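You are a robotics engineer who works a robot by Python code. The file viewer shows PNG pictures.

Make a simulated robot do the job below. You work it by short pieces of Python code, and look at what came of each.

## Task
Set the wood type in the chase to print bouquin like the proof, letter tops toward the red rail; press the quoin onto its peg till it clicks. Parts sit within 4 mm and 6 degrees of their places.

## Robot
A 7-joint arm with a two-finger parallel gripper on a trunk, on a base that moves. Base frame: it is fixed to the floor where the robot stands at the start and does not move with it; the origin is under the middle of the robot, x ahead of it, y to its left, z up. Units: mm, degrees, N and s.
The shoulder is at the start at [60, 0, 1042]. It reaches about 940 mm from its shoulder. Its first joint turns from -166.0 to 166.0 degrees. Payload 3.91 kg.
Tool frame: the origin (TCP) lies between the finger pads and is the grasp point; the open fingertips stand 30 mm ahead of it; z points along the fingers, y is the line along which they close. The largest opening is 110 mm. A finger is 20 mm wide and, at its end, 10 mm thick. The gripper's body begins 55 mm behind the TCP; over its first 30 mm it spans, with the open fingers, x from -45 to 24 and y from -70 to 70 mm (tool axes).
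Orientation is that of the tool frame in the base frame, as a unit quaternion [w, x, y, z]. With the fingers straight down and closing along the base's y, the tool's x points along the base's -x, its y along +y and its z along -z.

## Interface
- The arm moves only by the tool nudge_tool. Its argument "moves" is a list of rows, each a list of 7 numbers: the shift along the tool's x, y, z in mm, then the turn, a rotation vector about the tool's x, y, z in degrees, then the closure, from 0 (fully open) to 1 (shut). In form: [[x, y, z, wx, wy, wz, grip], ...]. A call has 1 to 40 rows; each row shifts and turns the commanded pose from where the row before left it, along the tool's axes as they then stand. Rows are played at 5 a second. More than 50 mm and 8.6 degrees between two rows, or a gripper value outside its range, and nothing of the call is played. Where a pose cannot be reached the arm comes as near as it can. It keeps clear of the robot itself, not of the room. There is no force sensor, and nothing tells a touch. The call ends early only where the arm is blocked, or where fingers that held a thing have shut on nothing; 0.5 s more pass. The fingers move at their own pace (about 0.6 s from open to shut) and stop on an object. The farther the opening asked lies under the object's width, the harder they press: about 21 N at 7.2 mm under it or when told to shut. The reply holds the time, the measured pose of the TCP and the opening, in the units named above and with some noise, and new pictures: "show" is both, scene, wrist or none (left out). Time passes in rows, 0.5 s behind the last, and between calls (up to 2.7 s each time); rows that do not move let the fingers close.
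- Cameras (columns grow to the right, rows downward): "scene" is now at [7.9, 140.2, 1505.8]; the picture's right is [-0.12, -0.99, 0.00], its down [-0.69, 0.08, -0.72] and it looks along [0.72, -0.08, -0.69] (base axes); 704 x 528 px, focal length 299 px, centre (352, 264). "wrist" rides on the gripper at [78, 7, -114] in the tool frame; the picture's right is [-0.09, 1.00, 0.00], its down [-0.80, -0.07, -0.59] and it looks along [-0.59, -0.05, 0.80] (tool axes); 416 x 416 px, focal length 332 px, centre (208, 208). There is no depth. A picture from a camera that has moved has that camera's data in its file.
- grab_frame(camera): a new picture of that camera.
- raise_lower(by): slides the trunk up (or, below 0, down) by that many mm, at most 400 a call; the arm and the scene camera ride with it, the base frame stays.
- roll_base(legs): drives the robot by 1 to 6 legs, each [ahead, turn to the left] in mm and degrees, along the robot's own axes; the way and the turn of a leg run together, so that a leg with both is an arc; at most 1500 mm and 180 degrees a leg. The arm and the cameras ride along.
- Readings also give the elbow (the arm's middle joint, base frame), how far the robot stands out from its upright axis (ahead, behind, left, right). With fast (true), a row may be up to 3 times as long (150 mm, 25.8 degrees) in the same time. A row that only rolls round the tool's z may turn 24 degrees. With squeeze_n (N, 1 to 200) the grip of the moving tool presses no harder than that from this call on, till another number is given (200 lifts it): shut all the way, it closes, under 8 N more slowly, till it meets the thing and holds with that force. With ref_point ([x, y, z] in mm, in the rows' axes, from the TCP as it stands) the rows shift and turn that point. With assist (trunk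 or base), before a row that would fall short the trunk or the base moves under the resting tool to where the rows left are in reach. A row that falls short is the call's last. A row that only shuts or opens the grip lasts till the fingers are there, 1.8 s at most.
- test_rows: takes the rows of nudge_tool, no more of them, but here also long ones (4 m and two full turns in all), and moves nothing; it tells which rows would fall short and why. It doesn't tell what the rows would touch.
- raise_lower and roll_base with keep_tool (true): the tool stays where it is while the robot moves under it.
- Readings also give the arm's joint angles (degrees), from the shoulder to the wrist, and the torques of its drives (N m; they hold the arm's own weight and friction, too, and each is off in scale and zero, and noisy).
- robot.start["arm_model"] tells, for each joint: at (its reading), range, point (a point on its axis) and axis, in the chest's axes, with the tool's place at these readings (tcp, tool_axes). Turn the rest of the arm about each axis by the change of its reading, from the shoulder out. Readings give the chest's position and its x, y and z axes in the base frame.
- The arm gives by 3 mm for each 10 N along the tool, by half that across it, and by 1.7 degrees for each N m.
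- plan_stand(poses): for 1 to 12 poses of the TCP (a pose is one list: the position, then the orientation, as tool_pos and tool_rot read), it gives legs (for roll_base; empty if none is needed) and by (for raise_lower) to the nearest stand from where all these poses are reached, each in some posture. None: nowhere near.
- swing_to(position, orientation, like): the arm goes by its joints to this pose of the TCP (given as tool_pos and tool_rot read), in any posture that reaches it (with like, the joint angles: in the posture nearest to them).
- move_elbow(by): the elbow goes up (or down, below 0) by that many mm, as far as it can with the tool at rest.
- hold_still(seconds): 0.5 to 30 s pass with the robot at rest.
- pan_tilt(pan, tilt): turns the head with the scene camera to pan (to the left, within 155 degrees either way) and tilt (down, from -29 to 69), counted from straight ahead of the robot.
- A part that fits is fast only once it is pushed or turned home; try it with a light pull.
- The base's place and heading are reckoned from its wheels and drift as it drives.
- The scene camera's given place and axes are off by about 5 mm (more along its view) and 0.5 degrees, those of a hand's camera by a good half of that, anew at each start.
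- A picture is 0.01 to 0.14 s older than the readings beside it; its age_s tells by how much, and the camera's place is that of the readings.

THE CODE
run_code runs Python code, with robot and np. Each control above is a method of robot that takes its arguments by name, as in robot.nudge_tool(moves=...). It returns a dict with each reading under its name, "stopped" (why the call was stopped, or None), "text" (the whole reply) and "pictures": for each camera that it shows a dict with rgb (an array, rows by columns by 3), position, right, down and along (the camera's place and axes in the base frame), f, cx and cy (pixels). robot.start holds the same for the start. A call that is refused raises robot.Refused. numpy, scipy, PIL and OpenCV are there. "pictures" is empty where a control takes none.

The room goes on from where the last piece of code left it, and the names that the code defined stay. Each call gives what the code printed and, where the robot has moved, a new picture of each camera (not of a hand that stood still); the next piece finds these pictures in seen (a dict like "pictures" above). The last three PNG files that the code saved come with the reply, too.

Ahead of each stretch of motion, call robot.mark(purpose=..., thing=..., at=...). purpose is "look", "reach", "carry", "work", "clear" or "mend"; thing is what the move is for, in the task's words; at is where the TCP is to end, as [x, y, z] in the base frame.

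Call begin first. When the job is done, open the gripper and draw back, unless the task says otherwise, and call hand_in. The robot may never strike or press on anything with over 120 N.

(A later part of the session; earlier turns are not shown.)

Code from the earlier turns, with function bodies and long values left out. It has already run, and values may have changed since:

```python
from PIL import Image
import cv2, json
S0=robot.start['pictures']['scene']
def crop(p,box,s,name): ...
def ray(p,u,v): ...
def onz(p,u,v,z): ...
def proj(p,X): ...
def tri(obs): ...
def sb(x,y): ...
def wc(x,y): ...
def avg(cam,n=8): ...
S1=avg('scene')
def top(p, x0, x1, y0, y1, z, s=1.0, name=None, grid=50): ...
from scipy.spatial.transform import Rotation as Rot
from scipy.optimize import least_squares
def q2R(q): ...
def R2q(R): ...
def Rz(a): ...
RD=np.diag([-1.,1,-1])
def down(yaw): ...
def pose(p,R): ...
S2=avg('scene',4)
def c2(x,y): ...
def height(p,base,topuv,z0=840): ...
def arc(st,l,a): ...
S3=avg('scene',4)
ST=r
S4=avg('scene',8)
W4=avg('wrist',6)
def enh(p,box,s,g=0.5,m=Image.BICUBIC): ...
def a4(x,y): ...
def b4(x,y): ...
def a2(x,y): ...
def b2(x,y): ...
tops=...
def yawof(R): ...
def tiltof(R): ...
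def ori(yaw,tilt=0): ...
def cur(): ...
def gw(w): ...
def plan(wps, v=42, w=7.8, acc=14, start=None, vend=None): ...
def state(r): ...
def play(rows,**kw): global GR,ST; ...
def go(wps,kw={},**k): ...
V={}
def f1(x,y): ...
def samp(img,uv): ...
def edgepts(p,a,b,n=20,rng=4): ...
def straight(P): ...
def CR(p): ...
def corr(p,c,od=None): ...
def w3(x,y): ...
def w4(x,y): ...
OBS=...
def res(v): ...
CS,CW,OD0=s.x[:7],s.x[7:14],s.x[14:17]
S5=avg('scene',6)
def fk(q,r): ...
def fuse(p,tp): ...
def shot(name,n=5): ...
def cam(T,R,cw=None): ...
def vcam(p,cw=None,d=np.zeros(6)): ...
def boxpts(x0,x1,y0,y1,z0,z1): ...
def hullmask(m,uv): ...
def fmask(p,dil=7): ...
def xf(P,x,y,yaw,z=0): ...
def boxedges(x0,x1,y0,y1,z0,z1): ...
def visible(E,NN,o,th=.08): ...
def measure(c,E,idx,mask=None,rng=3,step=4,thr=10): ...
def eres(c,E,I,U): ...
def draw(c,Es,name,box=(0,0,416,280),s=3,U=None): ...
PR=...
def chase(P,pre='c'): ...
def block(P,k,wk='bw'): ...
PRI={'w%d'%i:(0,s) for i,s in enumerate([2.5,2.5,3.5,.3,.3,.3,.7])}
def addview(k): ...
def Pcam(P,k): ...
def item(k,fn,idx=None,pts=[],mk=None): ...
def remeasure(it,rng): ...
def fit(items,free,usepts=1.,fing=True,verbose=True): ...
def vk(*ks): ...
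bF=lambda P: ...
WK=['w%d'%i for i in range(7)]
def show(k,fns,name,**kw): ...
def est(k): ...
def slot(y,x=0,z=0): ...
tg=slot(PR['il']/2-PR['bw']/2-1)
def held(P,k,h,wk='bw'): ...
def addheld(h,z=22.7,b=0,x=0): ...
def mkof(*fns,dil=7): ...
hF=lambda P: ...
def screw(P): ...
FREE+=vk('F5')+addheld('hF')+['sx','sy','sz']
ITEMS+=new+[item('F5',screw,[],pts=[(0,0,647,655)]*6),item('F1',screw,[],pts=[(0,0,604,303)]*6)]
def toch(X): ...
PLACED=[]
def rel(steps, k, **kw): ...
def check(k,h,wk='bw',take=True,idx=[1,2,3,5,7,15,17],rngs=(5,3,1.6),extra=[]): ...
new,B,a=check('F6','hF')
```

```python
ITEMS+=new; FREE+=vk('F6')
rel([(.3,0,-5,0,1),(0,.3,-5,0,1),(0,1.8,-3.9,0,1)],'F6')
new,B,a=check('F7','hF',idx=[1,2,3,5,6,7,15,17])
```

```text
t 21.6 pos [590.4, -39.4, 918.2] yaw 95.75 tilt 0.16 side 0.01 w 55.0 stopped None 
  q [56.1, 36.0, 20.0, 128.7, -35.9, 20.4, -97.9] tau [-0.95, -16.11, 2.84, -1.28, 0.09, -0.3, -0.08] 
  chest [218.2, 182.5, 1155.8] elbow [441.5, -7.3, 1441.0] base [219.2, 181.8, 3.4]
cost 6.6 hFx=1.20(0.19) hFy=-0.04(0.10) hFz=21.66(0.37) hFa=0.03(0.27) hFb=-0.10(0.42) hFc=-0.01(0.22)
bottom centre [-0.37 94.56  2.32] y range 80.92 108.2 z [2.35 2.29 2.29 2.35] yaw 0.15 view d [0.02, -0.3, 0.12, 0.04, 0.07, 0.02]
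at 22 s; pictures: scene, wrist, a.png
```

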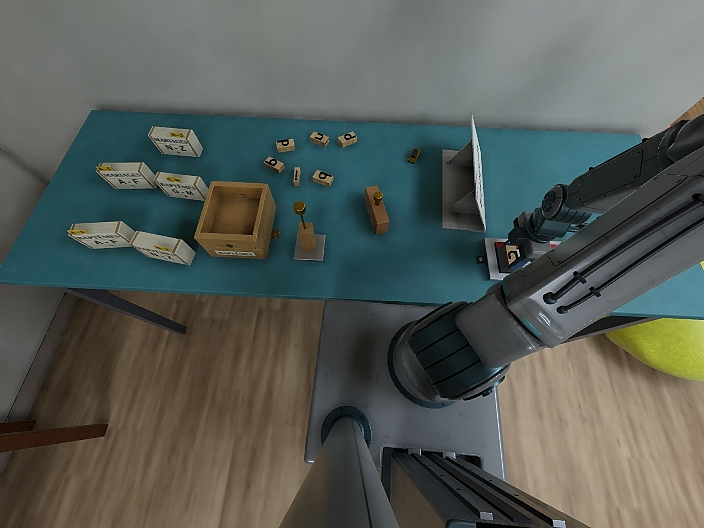

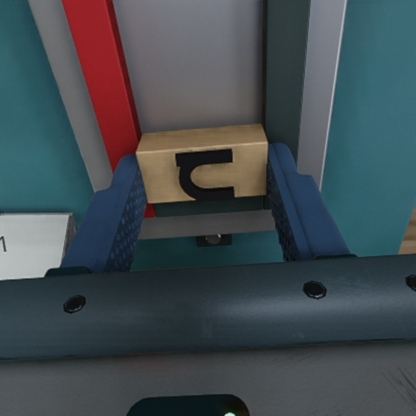

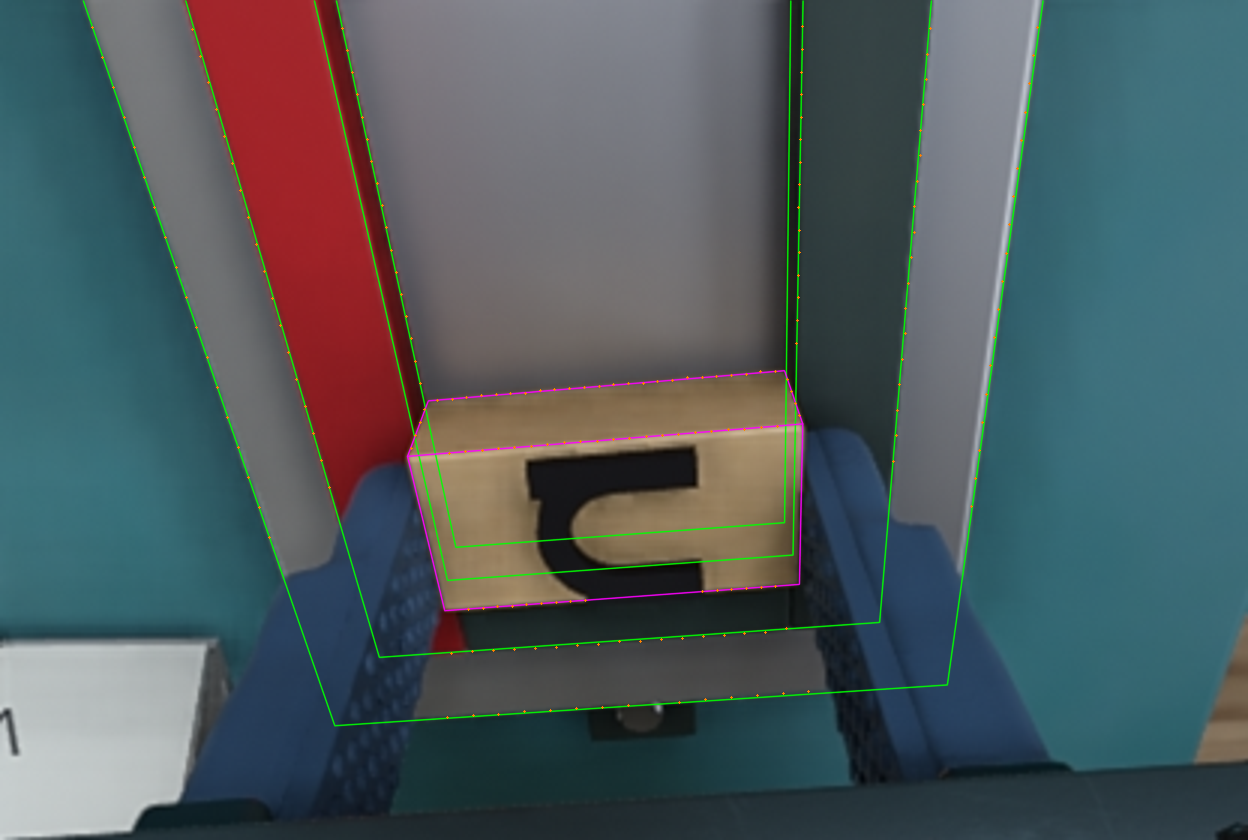

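```python
ITEMS+=new; FREE+=vk('F7')
robot.mark(purpose='clear',thing='wood type n',at=[590,-39,960])
rel([(0,0,.8,0,gw(68)),(0,0,0,0,gw(68))],'F7')
shot('F8'); addview('F8')
def inch(P,k,wk):
    E,N=boxedges(-P['bl']/2,P['bl']/2,-P[wk]/2,P[wk]/2,0,P['bh']); E=xf(E,P[k+'x'],P[k+'y'],P[k+'a']); N=xf(N,0,0,P[k+'a'])
    return xf(E,P['cx'],P['cy'],P['cyaw'],P['zt']+P['ph']),xf(N,0,0,P['cyaw'])
PR.update(p1x=-.4,p1y=94.6,p1a=0.); p1=lambda P:inch(P,'p1','bw')
new=[item('F8',p1),item('F8',chase,[1,2,3,5,6,7,15,17],mk=mkof(p1))]; ITEMS+=new; FREE+=vk('F8')+['p1x','p1y','p1a']
for rng in (4,2,1.6):
    for it in new: remeasure(it,rng)
    fit(ITEMS,FREE,.3,verbose=rng<2)
show('F8',[chase,p1],'a.png'); print(est('F7')[0],est('F8')[0],toch(held(PR,'F7','hF')[0][4:8,0]))
```

```text
t 22.4 pos [589.9, -36.8, 919.4] yaw 95.68 tilt 0.00 side 0.00 w 67.5 stopped None 
  q [56.2, 36.0, 20.1, 128.8, -35.8, 20.4, -98.0] tau [-0.91, -17.99, 1.91, -2.75, -0.03, 0.05, -0.01] 
  chest [218.4, 182.6, 1155.5] elbow [441.5, -7.3, 1441.0] base [219.2, 181.8, 3.4]
cost 48.7 zt=858.58(0.71) iw=57.63(0.17) il=218.88(0.71) rw=15.23(0.08) rh=10.76(0.18) pw=121.78(0.33) pl=297.67(0.83) ph=17.39(0.55) bl=55.64(0.19) bw=27.05(0.15) bh=18.94(0.22) hw=9.23(0.19) w0=0.26(0.38) w1=-3.67(0.35) w2=6.36(0.80) w3=-0.12(0.11) w4=0.30(0.12) w5=0.11(0.11) w6=-0.20(0.39) cx=600.06(0.44) cy=-133.32(0.49) cyaw=5.59(0.15) ox=597.07(1.40) oy=-134.69(1.36) oyaw=5.26(0.30) Fx=552.65(0.41) Fy=101.72(0.38) Fyaw=-96.68(0.24) hFx=1.57(0.31) hFy=-0.03(0.15) hFz=21.10(0.57) hFa=0.01(0.25) hFb=0.00(0.35) hFc=0.01(0.19) sx=0.18(0.50) sy=161.53(0.77) sz=6.10(1.27) p1x=-0.35(0.12) p1y=93.95(0.40) p1a=-0.09(0.27)
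[590.38 -38.04 918.85] [590.24 -36.7  918.79] [[ 27.49  80.55   2.88]
 [ 27.47 107.6    2.78]
 [-28.18 107.55   2.79]
 [-28.15  80.5    2.89]]
at 22 s; pictures: scene, wrist, a.png
```

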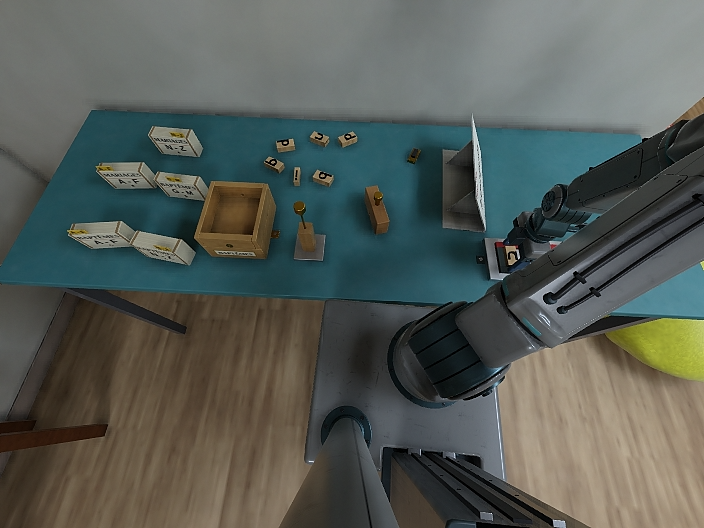

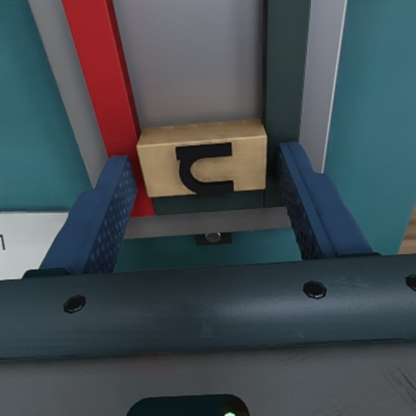

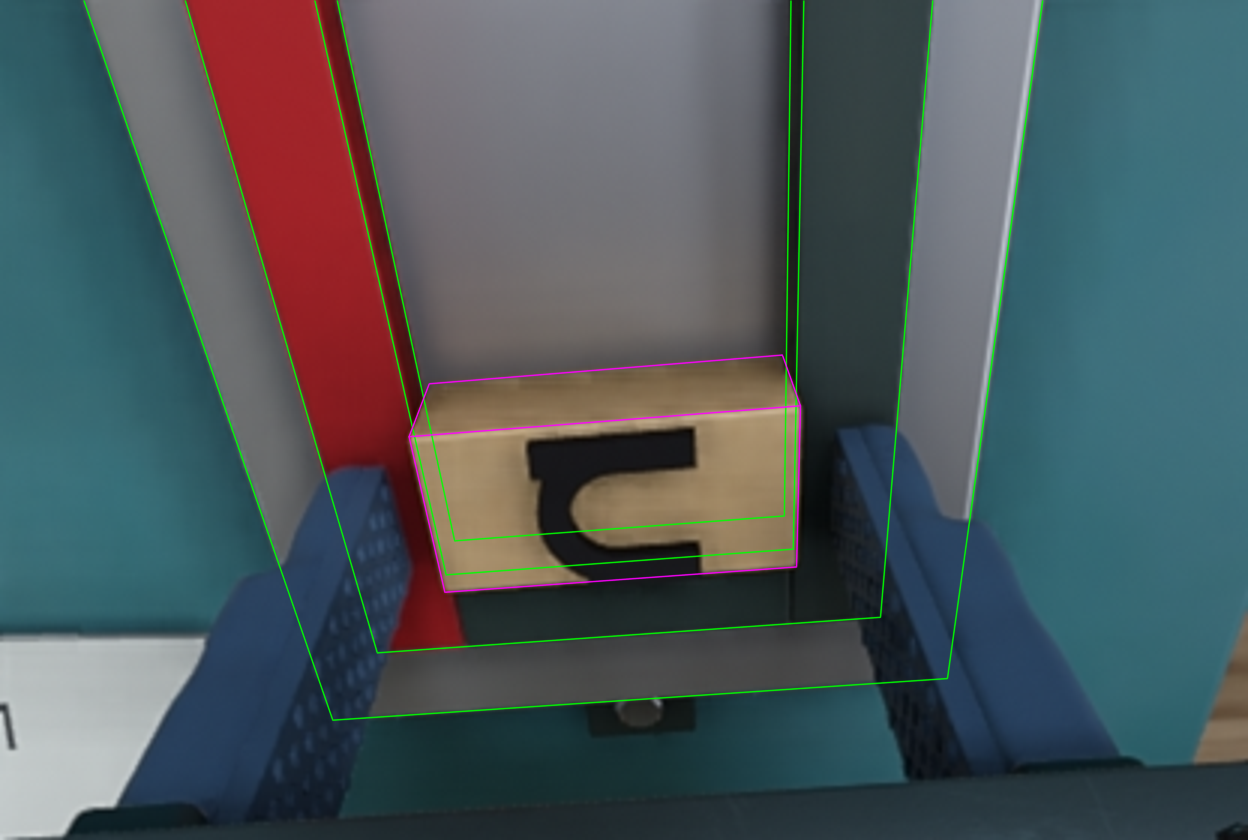

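```python
CW=np.array([PR[k] for k in WK]); PLACED=[p1]
Ec=chase(PR)[0]; Ef=bF(PR)[0]
KN={'plFL':Ec[2,0],'redFL':Ec[6,0],'plFR':Ec[1,0],'redFR':Ec[5,0],'plNL':Ec[3,0],'plNR':Ec[0,0],'inFL':Ec[14,0],'scrL':screw(PR)[0][0,0],'F0':Ef[3,0],'F1':Ef[2,0],'F2':Ef[1,0],'F3':Ef[0,0]}
def s5(x,y): return (S5,420+x/4.5,150+y/4.5)
OBS['plNR'].append(s5(837,606)); OBS['G0'].append(s5(1003,501))
OBS.update(boxFR=[(S4,267.5,183.5),a2(78,293)],boxNR=[(S4,253,235),(S2,181,140.5)],pin=[(S4,299.5,206),a2(195,286)],knob=[(S4,378.5,195),a2(762,337)],cardT=[w4(1027,335),b2(203,393)],cardT2=[(S4,472.5,114.5),b2(210,42)],
 I0=[a4(393,469),a2(290,270)],I2=[a4(445,621),a2(323,345)],B0=[a4(590,112),a2(428,80)],B1=[a4(741,166),a2(519,110)])
names=list(OBS); X0=np.array([tri(OBS[n])[0] for n in names])
def res2(v):
    X=v[18:].reshape(-1,3); r=[res(v),(v[7:14]-CW)/.1]
    for n,x in zip(names,X):
        if n in KN: r.append((x-KN[n])/.7)
        elif n[0] in 'ABCGI' and len(n)==2: r.append([(x[2]-PR['zt']-PR['bh'])/.5])
    return np.concatenate(r)
s=least_squares(res2,np.r_[CS,CW,OD0,9.2,X0.ravel()],loss='soft_l1'); CS=s.x[:7]; OD0=s.x[14:17]; print(s.cost,CS,OD0)
for n,x in zip(names,s.x[18:].reshape(-1,3)):
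    if n not in KN: print(n,x)
def sc(p): return corr(p,CS,OD0 if any(p is a for a in (S0,S1,S2,S3)) else None)
for k,v in tops.items():
    P=np.array([onz(sc(a[0]),a[1],a[2],877.5) for a in v]); e1=(P[1]-P[0]+P[2]-P[3])/2; e2=(P[3]-P[0]+P[2]-P[1])/2
    print(k,P.mean(0),[(round(float(np.linalg.norm(e)),1),round(float(np.degrees(np.arctan2(e[1],e[0]))),1)) for e in (e1,e2)])
top(sc(S4),430,1050,0,760,877.5,1.6,'a.png',50);
```

```text
42.05359953967909 [ 3.64  2.53 -5.48  0.36  0.51 -0.5  -0.27] [1.71 0.72 0.38]
scrR [ 615.26 -294.31  866.35]
cardNL [671.27 132.68 861.29]
cardNR [674.53   9.85 863.1 ]
A0 [906.04 679.94 877.6 ]
A1 [924.05 625.57 877.52]
C1 [988.22 438.74 877.49]
G0 [ 637.68 -398.26  877.67]
G3 [ 614.18 -381.8   877.41]
boxFR [670.47 622.48 959.86]
boxNR [539.79 637.46 909.54]
pin [ 547.23  493.13 1058.94]
knob [684.36 327.4  953.44]
cardT [ 673.2    92.07 1001.3 ]
cardT2 [ 962.38   96.35 1005.6 ]
I0 [808.17 596.59 877.55]
I2 [754.31 566.73 877.56]
B0 [967.25 565.37 877.53]
B1 [949.85 511.69 877.46]
A [899.57 646.58 877.5 ] [(57.2, -70.4), (32.5, -160.6)]
B [943.92 543.22 877.5 ] [(56.1, -107.4), (31.1, 164.0)]
C [957.64 452.38 877.5 ] [(58.2, -50.6), (30.4, -142.0)]
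I [780.98 581.07 877.5 ] [(18.2, -81.6), (58.6, -169.6)]
F [552.49 101.56 877.5 ] [(56.8, -94.8), (27.9, 174.5)]
G [ 610.02 -413.25  877.5 ] [(55.6, -122.7), (31.7, 143.0)]
O [ 807.2  -366.82  877.5 ] [(30.4, -86.8), (54.4, 178.5)]
at 22 s; pictures: a.png
```

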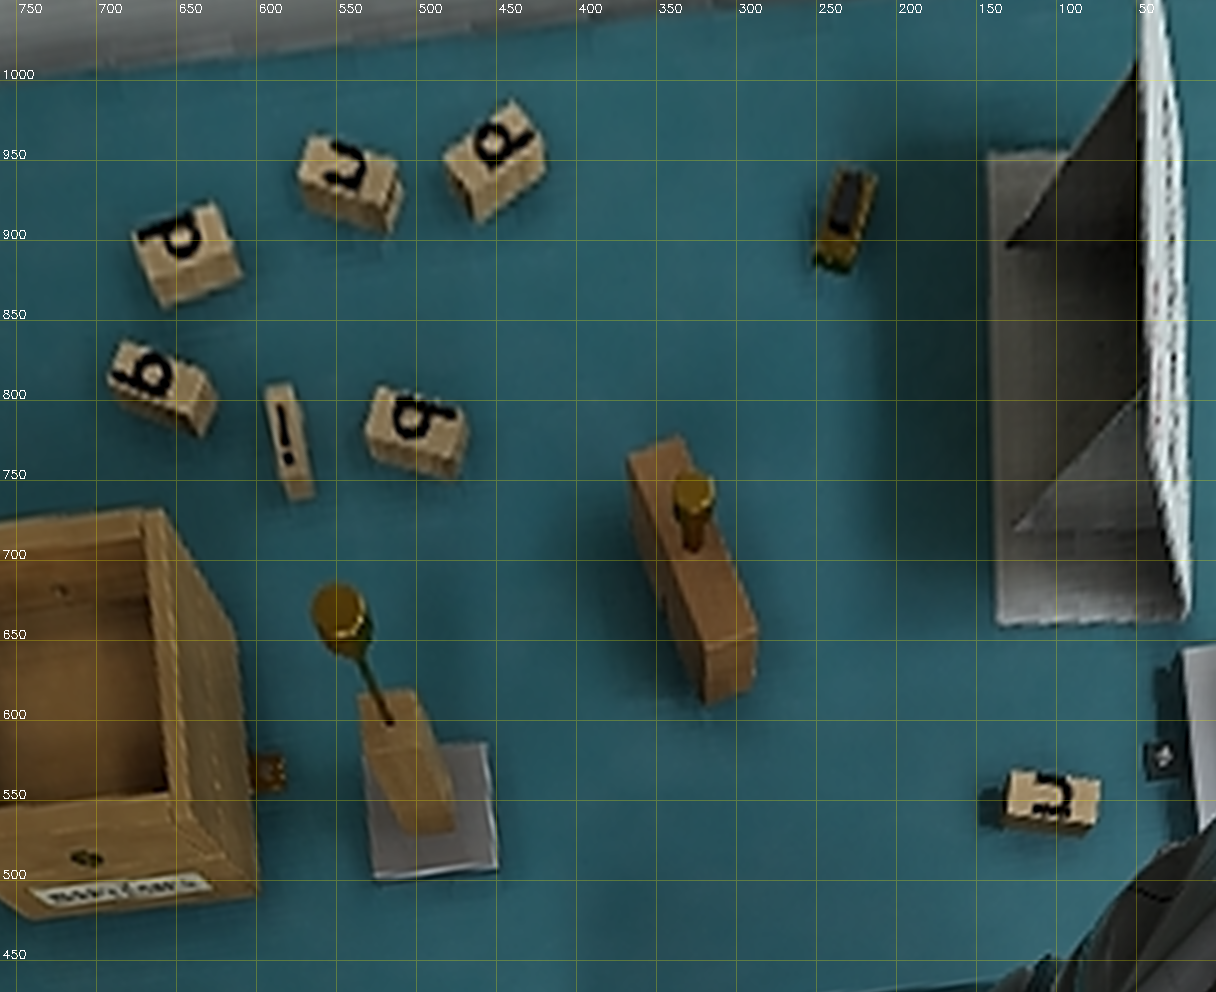

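```python
Image.fromarray(enh(S4,(370,430,520,500),8,.5)).save('a.png')
Image.fromarray(enh(V['F5'],(336,100,416,260),6,.45)).save('b.png')
c=Pcam(PR,'F5')
for z in (150,250,350,858,900): print(z,onz(c,405,182,z),onz(c,415,140,z))
print([onz(sc(S4),u,v,858.6) for u,v in [(100,286),(320,295.5),(680,313)]])
for z in (930,950,970): print(onz(sc(S4),325.6,299.6,z),onz(sc(S4),430,307,z),onz(sc(S4),500,408,z),onz(sc(S4),387.6,360,z))
```

```text
150 [-47.58 436.91 150.  ] [-24.18 292.57 150.  ]
250 [ 23.76 375.3  250.  ] [ 44.55 247.03 250.  ]
350 [ 95.1  313.68 350.  ] [113.28 201.5  350.  ]
858 [457.49   0.7  858.  ] [462.43 -29.79 858.  ]
900 [487.45 -25.18 900.  ] [491.3  -48.92 900.  ]
[array([ 357.53, 1008.54,  858.6 ]), array([418.1 , 440.66, 858.6 ]), array([ 510.61, -475.97,  858.6 ])]
[387.97 415.39 930.  ] [406.69 174.85 930.  ] [217.05  26.53 930.  ] [275.77 260.03 930.  ]
[381.96 412.87 950.  ] [400.12 179.59 950.  ] [216.19  35.74 950.  ] [273.14 262.2  950.  ]
[375.95 410.36 970.  ] [393.54 184.33 970.  ] [215.33  44.95 970.  ] [270.51 264.37 970.  ]
at 22 s; pictures: a.png, b.png
```

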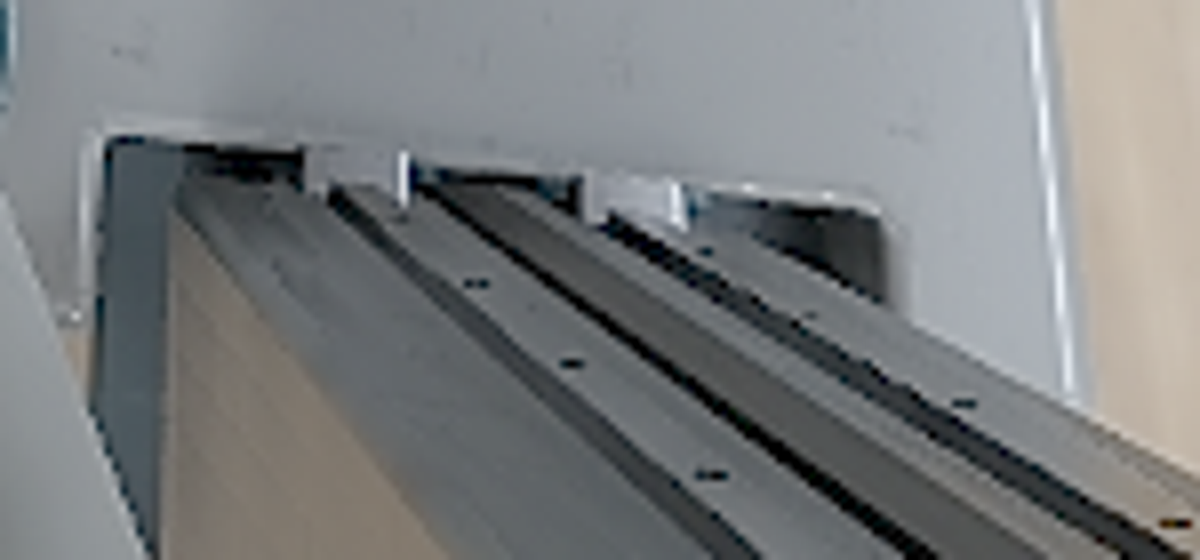

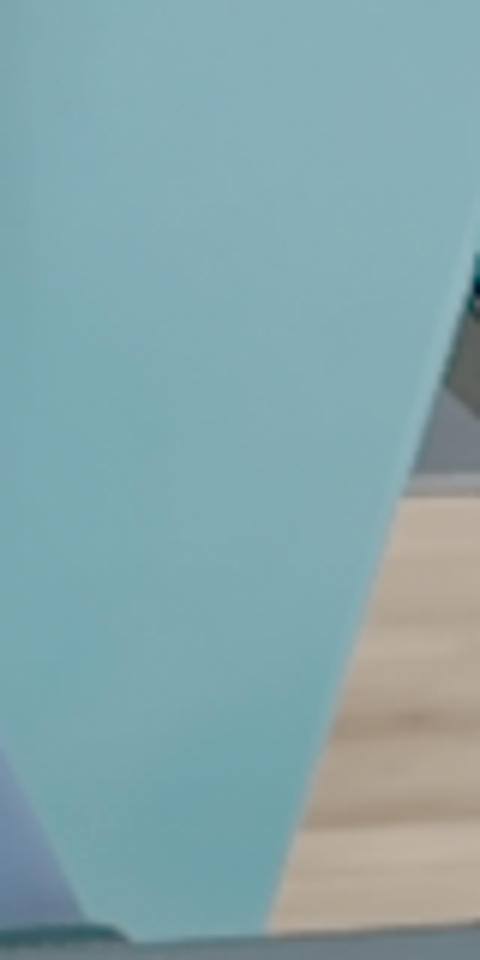

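```python
robot.mark(purpose='reach',thing='wood type i',at=[781,584,902])
go([(590,-35,960,96,0,gw(72)),(595,20,1040,104,0,gw(76)),(610,130,1075,116,0,gw(76))],start=est('F8'),vend=20)
p=shot('M1',3); Image.fromarray(enh(p,(0,0,416,280),3,.6)).save('b.png')
go([(700,370,1070,108,0,gw(76)),(770,555,1010,101,0,gw(76)),(780.5,584,945,100,0,gw(76))],acc=20)
shot('I1'); addview('I1')
PR.update(Ix=781.,Iy=581.,Iyaw=190.,iwd=16.)
bI=lambda P:block(P,'I','iwd'); show('I1',[bI],'a.png')
S6=avg('scene',6)
```

```text
t 24.6 pos [608.2, 128.5, 1070.9] yaw 115.99 tilt -0.13 side 0.22 w 74.5 stopped None 
  q [59.0, 11.6, 49.7, 133.4, -13.8, 40.0, -111.9] tau [-0.32, -10.43, 2.33, -6.6, 0.1, -0.08, -0.07] 
  chest [218.6, 182.4, 1155.5] elbow [358.7, 118.7, 1523.0] base [219.2, 181.8, 3.4]
t 28.2 pos [783.3, 584.9, 948.5] yaw 99.82 tilt -0.15 side -0.18 w 74.5 stopped None 
  q [-17.6, 61.0, 32.7, 70.0, -33.8, 58.0, -42.2] tau [-0.13, -33.91, 5.46, -6.69, 0.01, -0.05, -0.01] 
  chest [218.6, 182.7, 1155.2] elbow [595.3, 330.2, 1312.5] base [219.2, 181.8, 3.4]
at 28 s; pictures: scene, wrist, b.png, a.png
```

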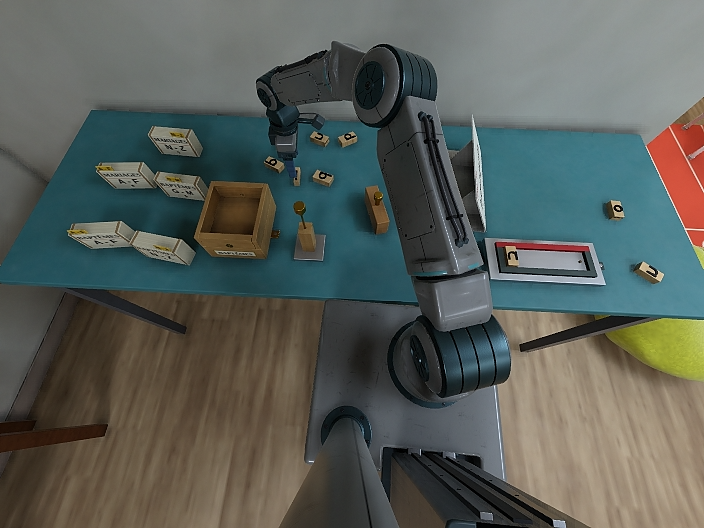

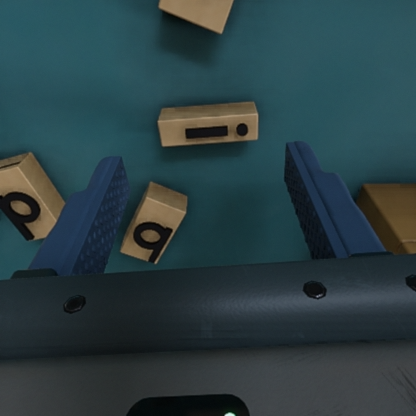

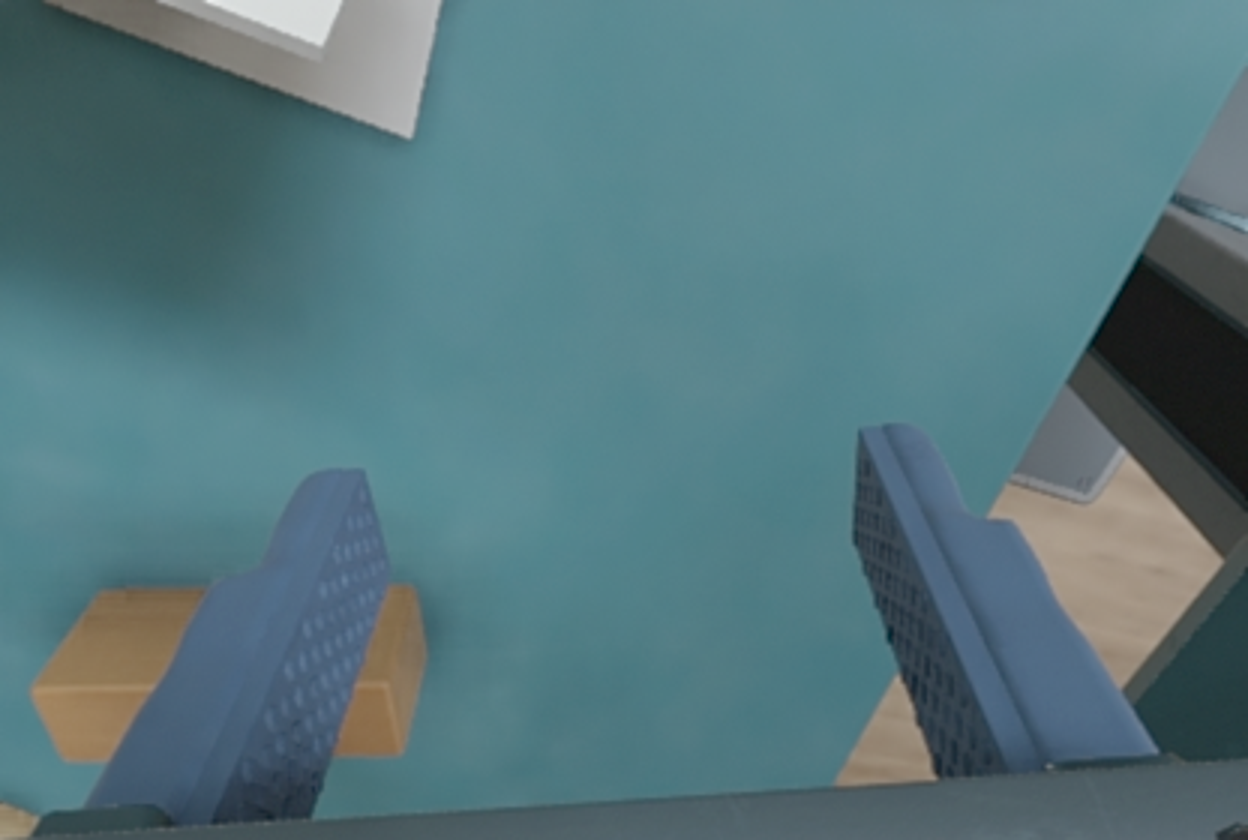

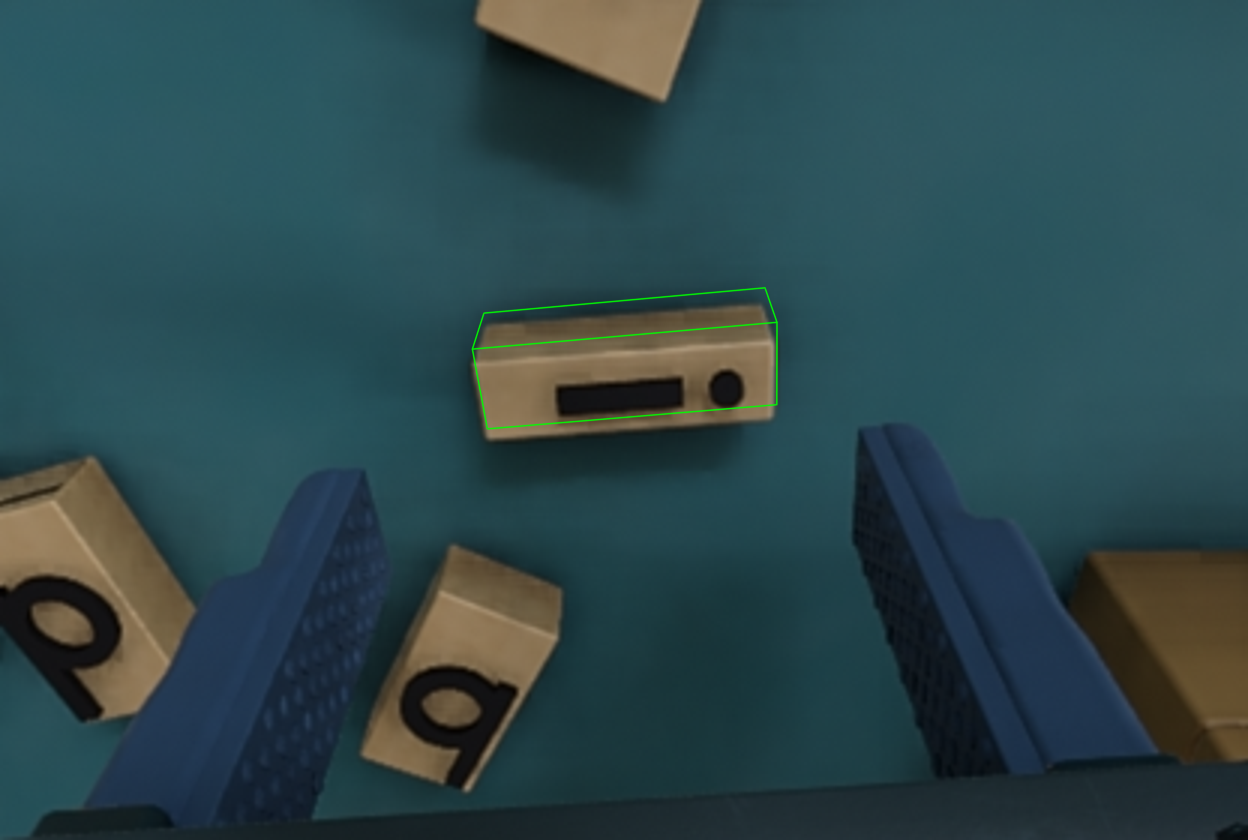

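```python
c=vcam(V['M1']); h=np.radians(3.4); nrm=np.array([np.cos(h),np.sin(h),0])
for u,v in [(1122,692),(1246,536),(1137,712),(1246,572)]:
    o,d=ray(c,u/3,v/3); t=(np.array([400,180,0])-o)@nrm/(d@nrm); print('platform',o+t*d)
print('edge',onz(c,1246/3,70/3,858.6),onz(c,835/3,785/3,858.6))
PR.update(Ax=899.6,Ay=646.6,Ayaw=109.,Dx=812.,Dy=660.,Dyaw=-113.,qw=29.)
bA=lambda P:block(P,'A','qw'); bD=lambda P:block(P,'D','qw')
def auto(k,fn,clicks):
    E=fn(PR)[0]; uv=proj(Pcam(PR,k),E[:8,0])*3
    return [(int(np.argmin(np.linalg.norm(uv[4*b:4*b+4]-[x,y],axis=1)))+4*b,0,x,y) for x,y,b in clicks]
new=[item('I1',bI,pts=auto('I1',bI,[(472,366,0),(776,340,0),(773,417,0),(486,440,0)])),item('I1',bD,pts=auto('I1',bD,[(437,590,0),(558,637,0),(470,790,0),(360,755,0),(453,544,1),(563,590,1)])),item('I1',bA,pts=auto('I1',bA,[(55,500,0),(92,457,1)]))]
fr=['Ix','Iy','Iyaw','iwd','Dx','Dy','Dyaw','qw','Ax','Ay','Ayaw']+vk('I1'); PRI['Ayaw']=(109,2)
fit(new,fr)
for rng in (3,1.6):
    for it in new: remeasure(it,rng)
    fit(new,fr,.3)
print(est('I1')[0],V['I1']['T']); show('I1',[bI,bD,bA],'a.png')
crop(S6,(470,185,690,300),6,'b.png')
```

```text
platform [398.87 199.04 923.37]
platform [402.67 135.01 922.64]
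platform [398.91 198.28 934.29]
platform [402.25 142.17 931.92]
edge [454.06  31.11 858.6 ] [425.64 328.1  858.6 ]
cost 4.7 Ix=781.10(0.65) Iy=584.00(0.68) Iyaw=189.81(0.39) iwd=15.20(0.36) Dx=814.50(0.69) Dy=663.98(0.81) Dyaw=-111.71(0.39) qw=28.51(0.35) Ax=899.06(1.37) Ay=648.08(0.86) Ayaw=109.00(2.00)
cost 17.9 Ix=780.93(0.64) Iy=583.83(0.65) Iyaw=189.34(0.35) iwd=15.80(0.20) Dx=814.48(0.69) Dy=663.83(0.74) Dyaw=-111.95(0.47) qw=28.56(0.26) Ax=898.00(0.78) Ay=647.50(0.77) Ayaw=110.51(0.58)
cost 4.6 Ix=780.97(0.64) Iy=583.86(0.65) Iyaw=189.35(0.35) iwd=15.80(0.20) Dx=814.38(0.68) Dy=663.93(0.73) Dyaw=-111.65(0.42) qw=28.50(0.22) Ax=897.89(0.78) Ay=647.58(0.77) Ayaw=110.87(0.57)
[782.82 584.6  948.15] [782.82 584.6  947.91]
at 28 s; pictures: a.png, b.png
```

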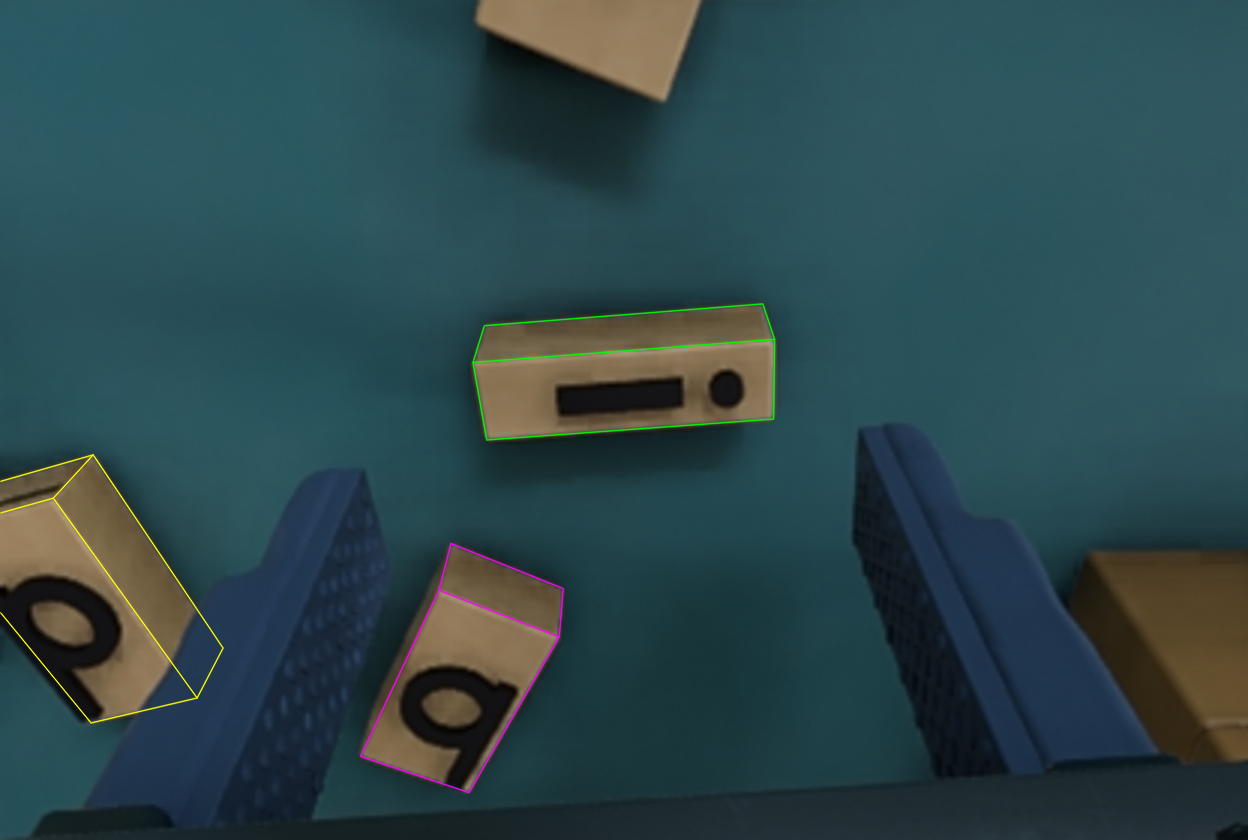

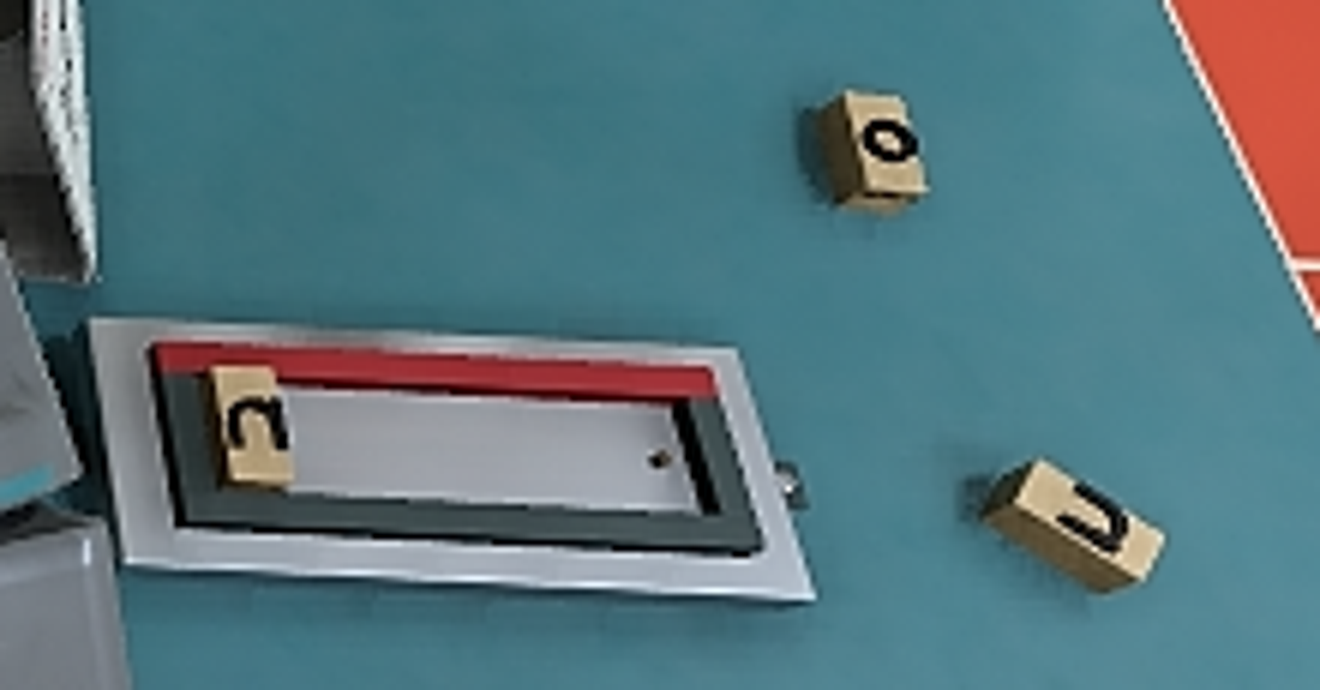

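```python
def s6(x,y): return (sc(S6),470+x/6,185+y/6)
X,e=tri([(Pcam(PR,'W4'),69/3,70/3),s6(660,459),(sc(S2),*b2(763,731)[1:])]); print(X,toch(X),e)
for z in (876,880,884): print(toch(onz(Pcam(PR,'W4'),70/3,70/3,z)))
ims=[top(sc(p),860,980,180,290,868,4,None,20) for p in (S1,S3,S4)]; Image.fromarray((255*(np.hstack(ims)/255.)**.6).astype(np.uint8)).save('a.png')
PR.update(Bx=943.9,By=543.2,Byaw=73.,Cx=957.6,Cy=452.4,Cyaw=129.,Gx=610.,Gy=-413.,Gyaw=56.,Ox=807.,Oy=-367.,Oyaw=-1.)
def scenefit(k,w0,views):
    out=[]
    for p in views:
        c=sc(p); x=np.array([PR[k+'x'],PR[k+'y'],PR[k+'yaw'],w0,55.6])
        def mod(x): return block(dict(PR,**{k+'x':x[0],k+'y':x[1],k+'yaw':x[2],'tw':x[3],'bl':x[4]}),k,'tw')
        c=dict(c); a=p['rgb'].astype(float); c['rgb']=np.repeat((a[...,0]-.5*a[...,2])[...,None],3,2)
        for rng in (2,1.5,1.5):
            E,N=mod(x); I,U=measure(c,E,visible(E,N,c['position'],.2),None,rng,1.5)
            x=least_squares(lambda y:np.r_[eres(c,mod(y)[0],I,U),(y-x)/20],x,loss='cauchy',f_scale=.4).x
        out.append(x)
    print(k,*out); return out
for k,w,vs in [('F',27,[S4,S2]),('I',16,[S4]),('A',28.5,[S4]),('B',27,[S4]),('C',28.5,[S4]),('G',27,[S6,S2]),('O',28,[S6,S2])]: scenefit(k,w,vs)
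Image.fromarray(enh(W4,(0,0,60,60),12,.8)).save('b.png')
```

```text
[ 609.01 -228.38  880.77] [ -0.35 -95.47   4.79] [array([0.6, 0.1]), array([ 0.4, -0.1]), array([-0.1,  0.1])]
[ -0.14 -98.1    0.02]
[ -0.42 -96.11   4.02]
[ -0.69 -94.12   8.02]
F [551.61 101.4  -97.28  27.86  56.12] [551.48 101.48 -96.79  27.16  56.08]
I [780.65 585.44 193.52   9.04  55.6 ]
A [894.9  646.55 109.9   23.24  55.6 ]
B [944.08 543.11  72.51  29.19  56.38]
C [958.04 452.42 129.42  29.99  57.36]
G [ 609.71 -414.22   57.71   29.15   56.42] [ 610.96 -415.01   58.5    28.26   56.14]
O [ 803.35 -367.9     0.74   27.45   56.12] [ 804.16 -367.57    0.52   28.42   57.  ]
at 28 s; pictures: a.png, b.png
```

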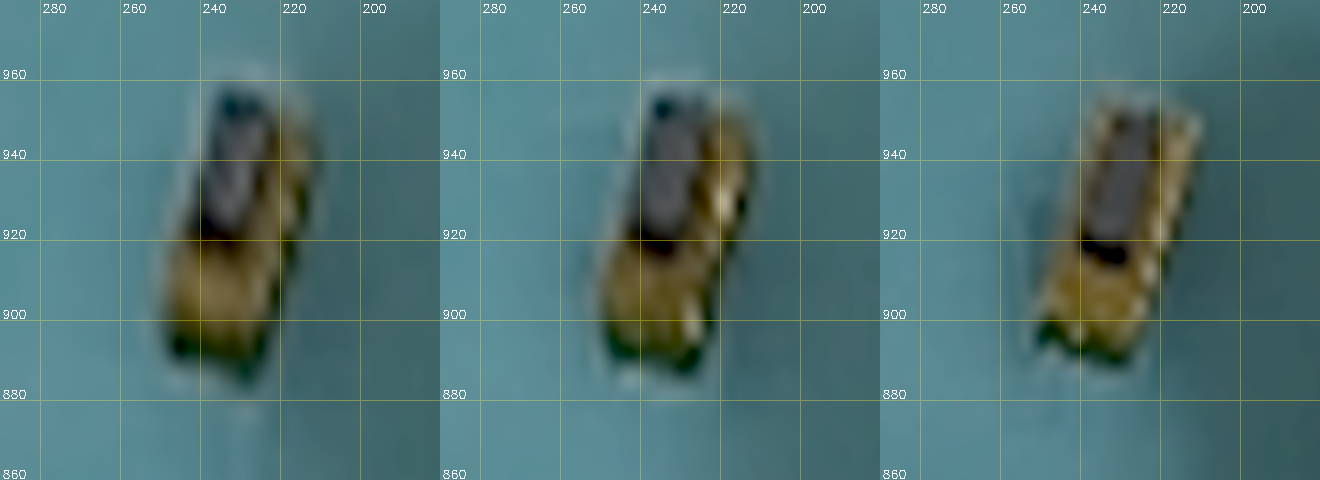

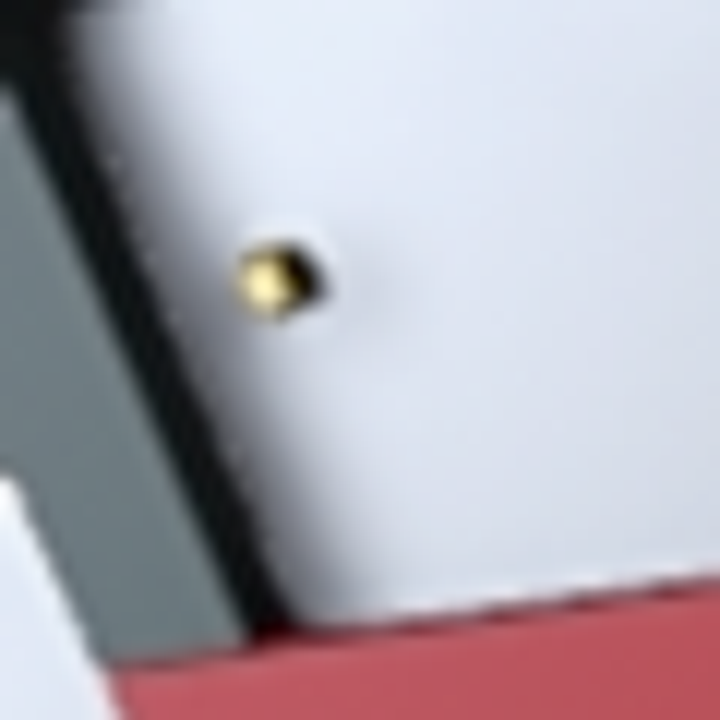

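```python
def pick(k,x,y,yaw,z=901.6,tilt=0,wopen=68):
    rows,P=plan([(x,y,z,yaw,tilt,gw(wopen))],start=est(k),acc=10,vend=7)
    play(rows+[[0,0,0,0,0,0,gw(wopen)],[0,0,0,0,0,0,1]])
def L3(p,z): return [float(p[0]),float(p[1]),float(z)]
pick('I1',780.5,586.8,99.35)
shot('I2'); addview('I2')
def inhand(k,h,wk,x=0,b=0,wfree=False):
    fr=addheld(h,24.5,b,x); it=item(k,lambda P:held(P,k,h,wk))
    for rng in (6,4,2,1.6): remeasure(it,rng); fit([it],fr+([wk] if wfree else []),verbose=rng<2)
    show(k,[it['fn']],'b.png',U=it['U'])
inhand('I2','hI','iwd',3)
assert 53<ST['width']<57
tg=slot(71.2-PR['hIx'])
robot.mark(purpose='carry',thing='wood type i',at=L3(tg,920))
go([(779,583,945,98,0,1),(745,490,1030,68,0,1),(680,300,1070,12,0,1),(610,85,1060,-48,0,1),(tg[0],tg[1]+8,975,-81,0,1),(tg[0],tg[1],935,PR['cyaw']-90,0,1)],start=est('I2'),vend=8)
new,B,a=check('I3','hI','iwd',idx=[1,2,3,5,6,7,13,15,17,19])
```

```text
t 30.0 pos [782.3, 586.5, 902.8] yaw 99.24 tilt 0.24 side 0.10 w 54.8 stopped None 
  q [-19.1, 65.4, 30.8, 68.4, -34.7, 55.4, -41.3] tau [-0.66, -33.72, 5.08, -6.66, 0.01, -0.04, -0.03] 
  chest [218.7, 182.6, 1155.2] elbow [602.7, 341.5, 1285.1] base [219.2, 181.8, 3.4]
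cost 1.0 hIx=2.08(0.34) hIy=0.02(0.15) hIz=26.04(0.63) hIa=-0.01(0.28) hIb=-0.31(0.50) hIc=-0.02(0.23)
t 36.2 pos [596.2, -65.2, 932.4] yaw -84.49 tilt 0.08 side -0.08 w 54.8 stopped None 
  q [36.0, 33.9, -6.5, 124.9, 9.8, 21.9, 37.2] tau [-0.92, -23.37, 0.09, -4.02, 0.04, -0.02, -0.01] 
  chest [218.0, 183.2, 1154.2] elbow [481.0, 53.7, 1449.4] base [219.2, 181.8, 3.4]
cost 6.3 hIx=1.39(0.43) hIy=-0.12(0.16) hIz=26.62(0.78) hIa=0.02(0.28) hIb=1.13(0.78) hIc=0.01(0.26)
bottom centre [ 2.8  70.16 11.3 ] y range 62.25 78.08 z [11.55 11.21 11.05 11.4 ] yaw 0.03 view d [0.5, -0.16, 0.04, 0.0, -0.0, 0.17]
at 36 s; pictures: scene, wrist, b.png, a.png
```

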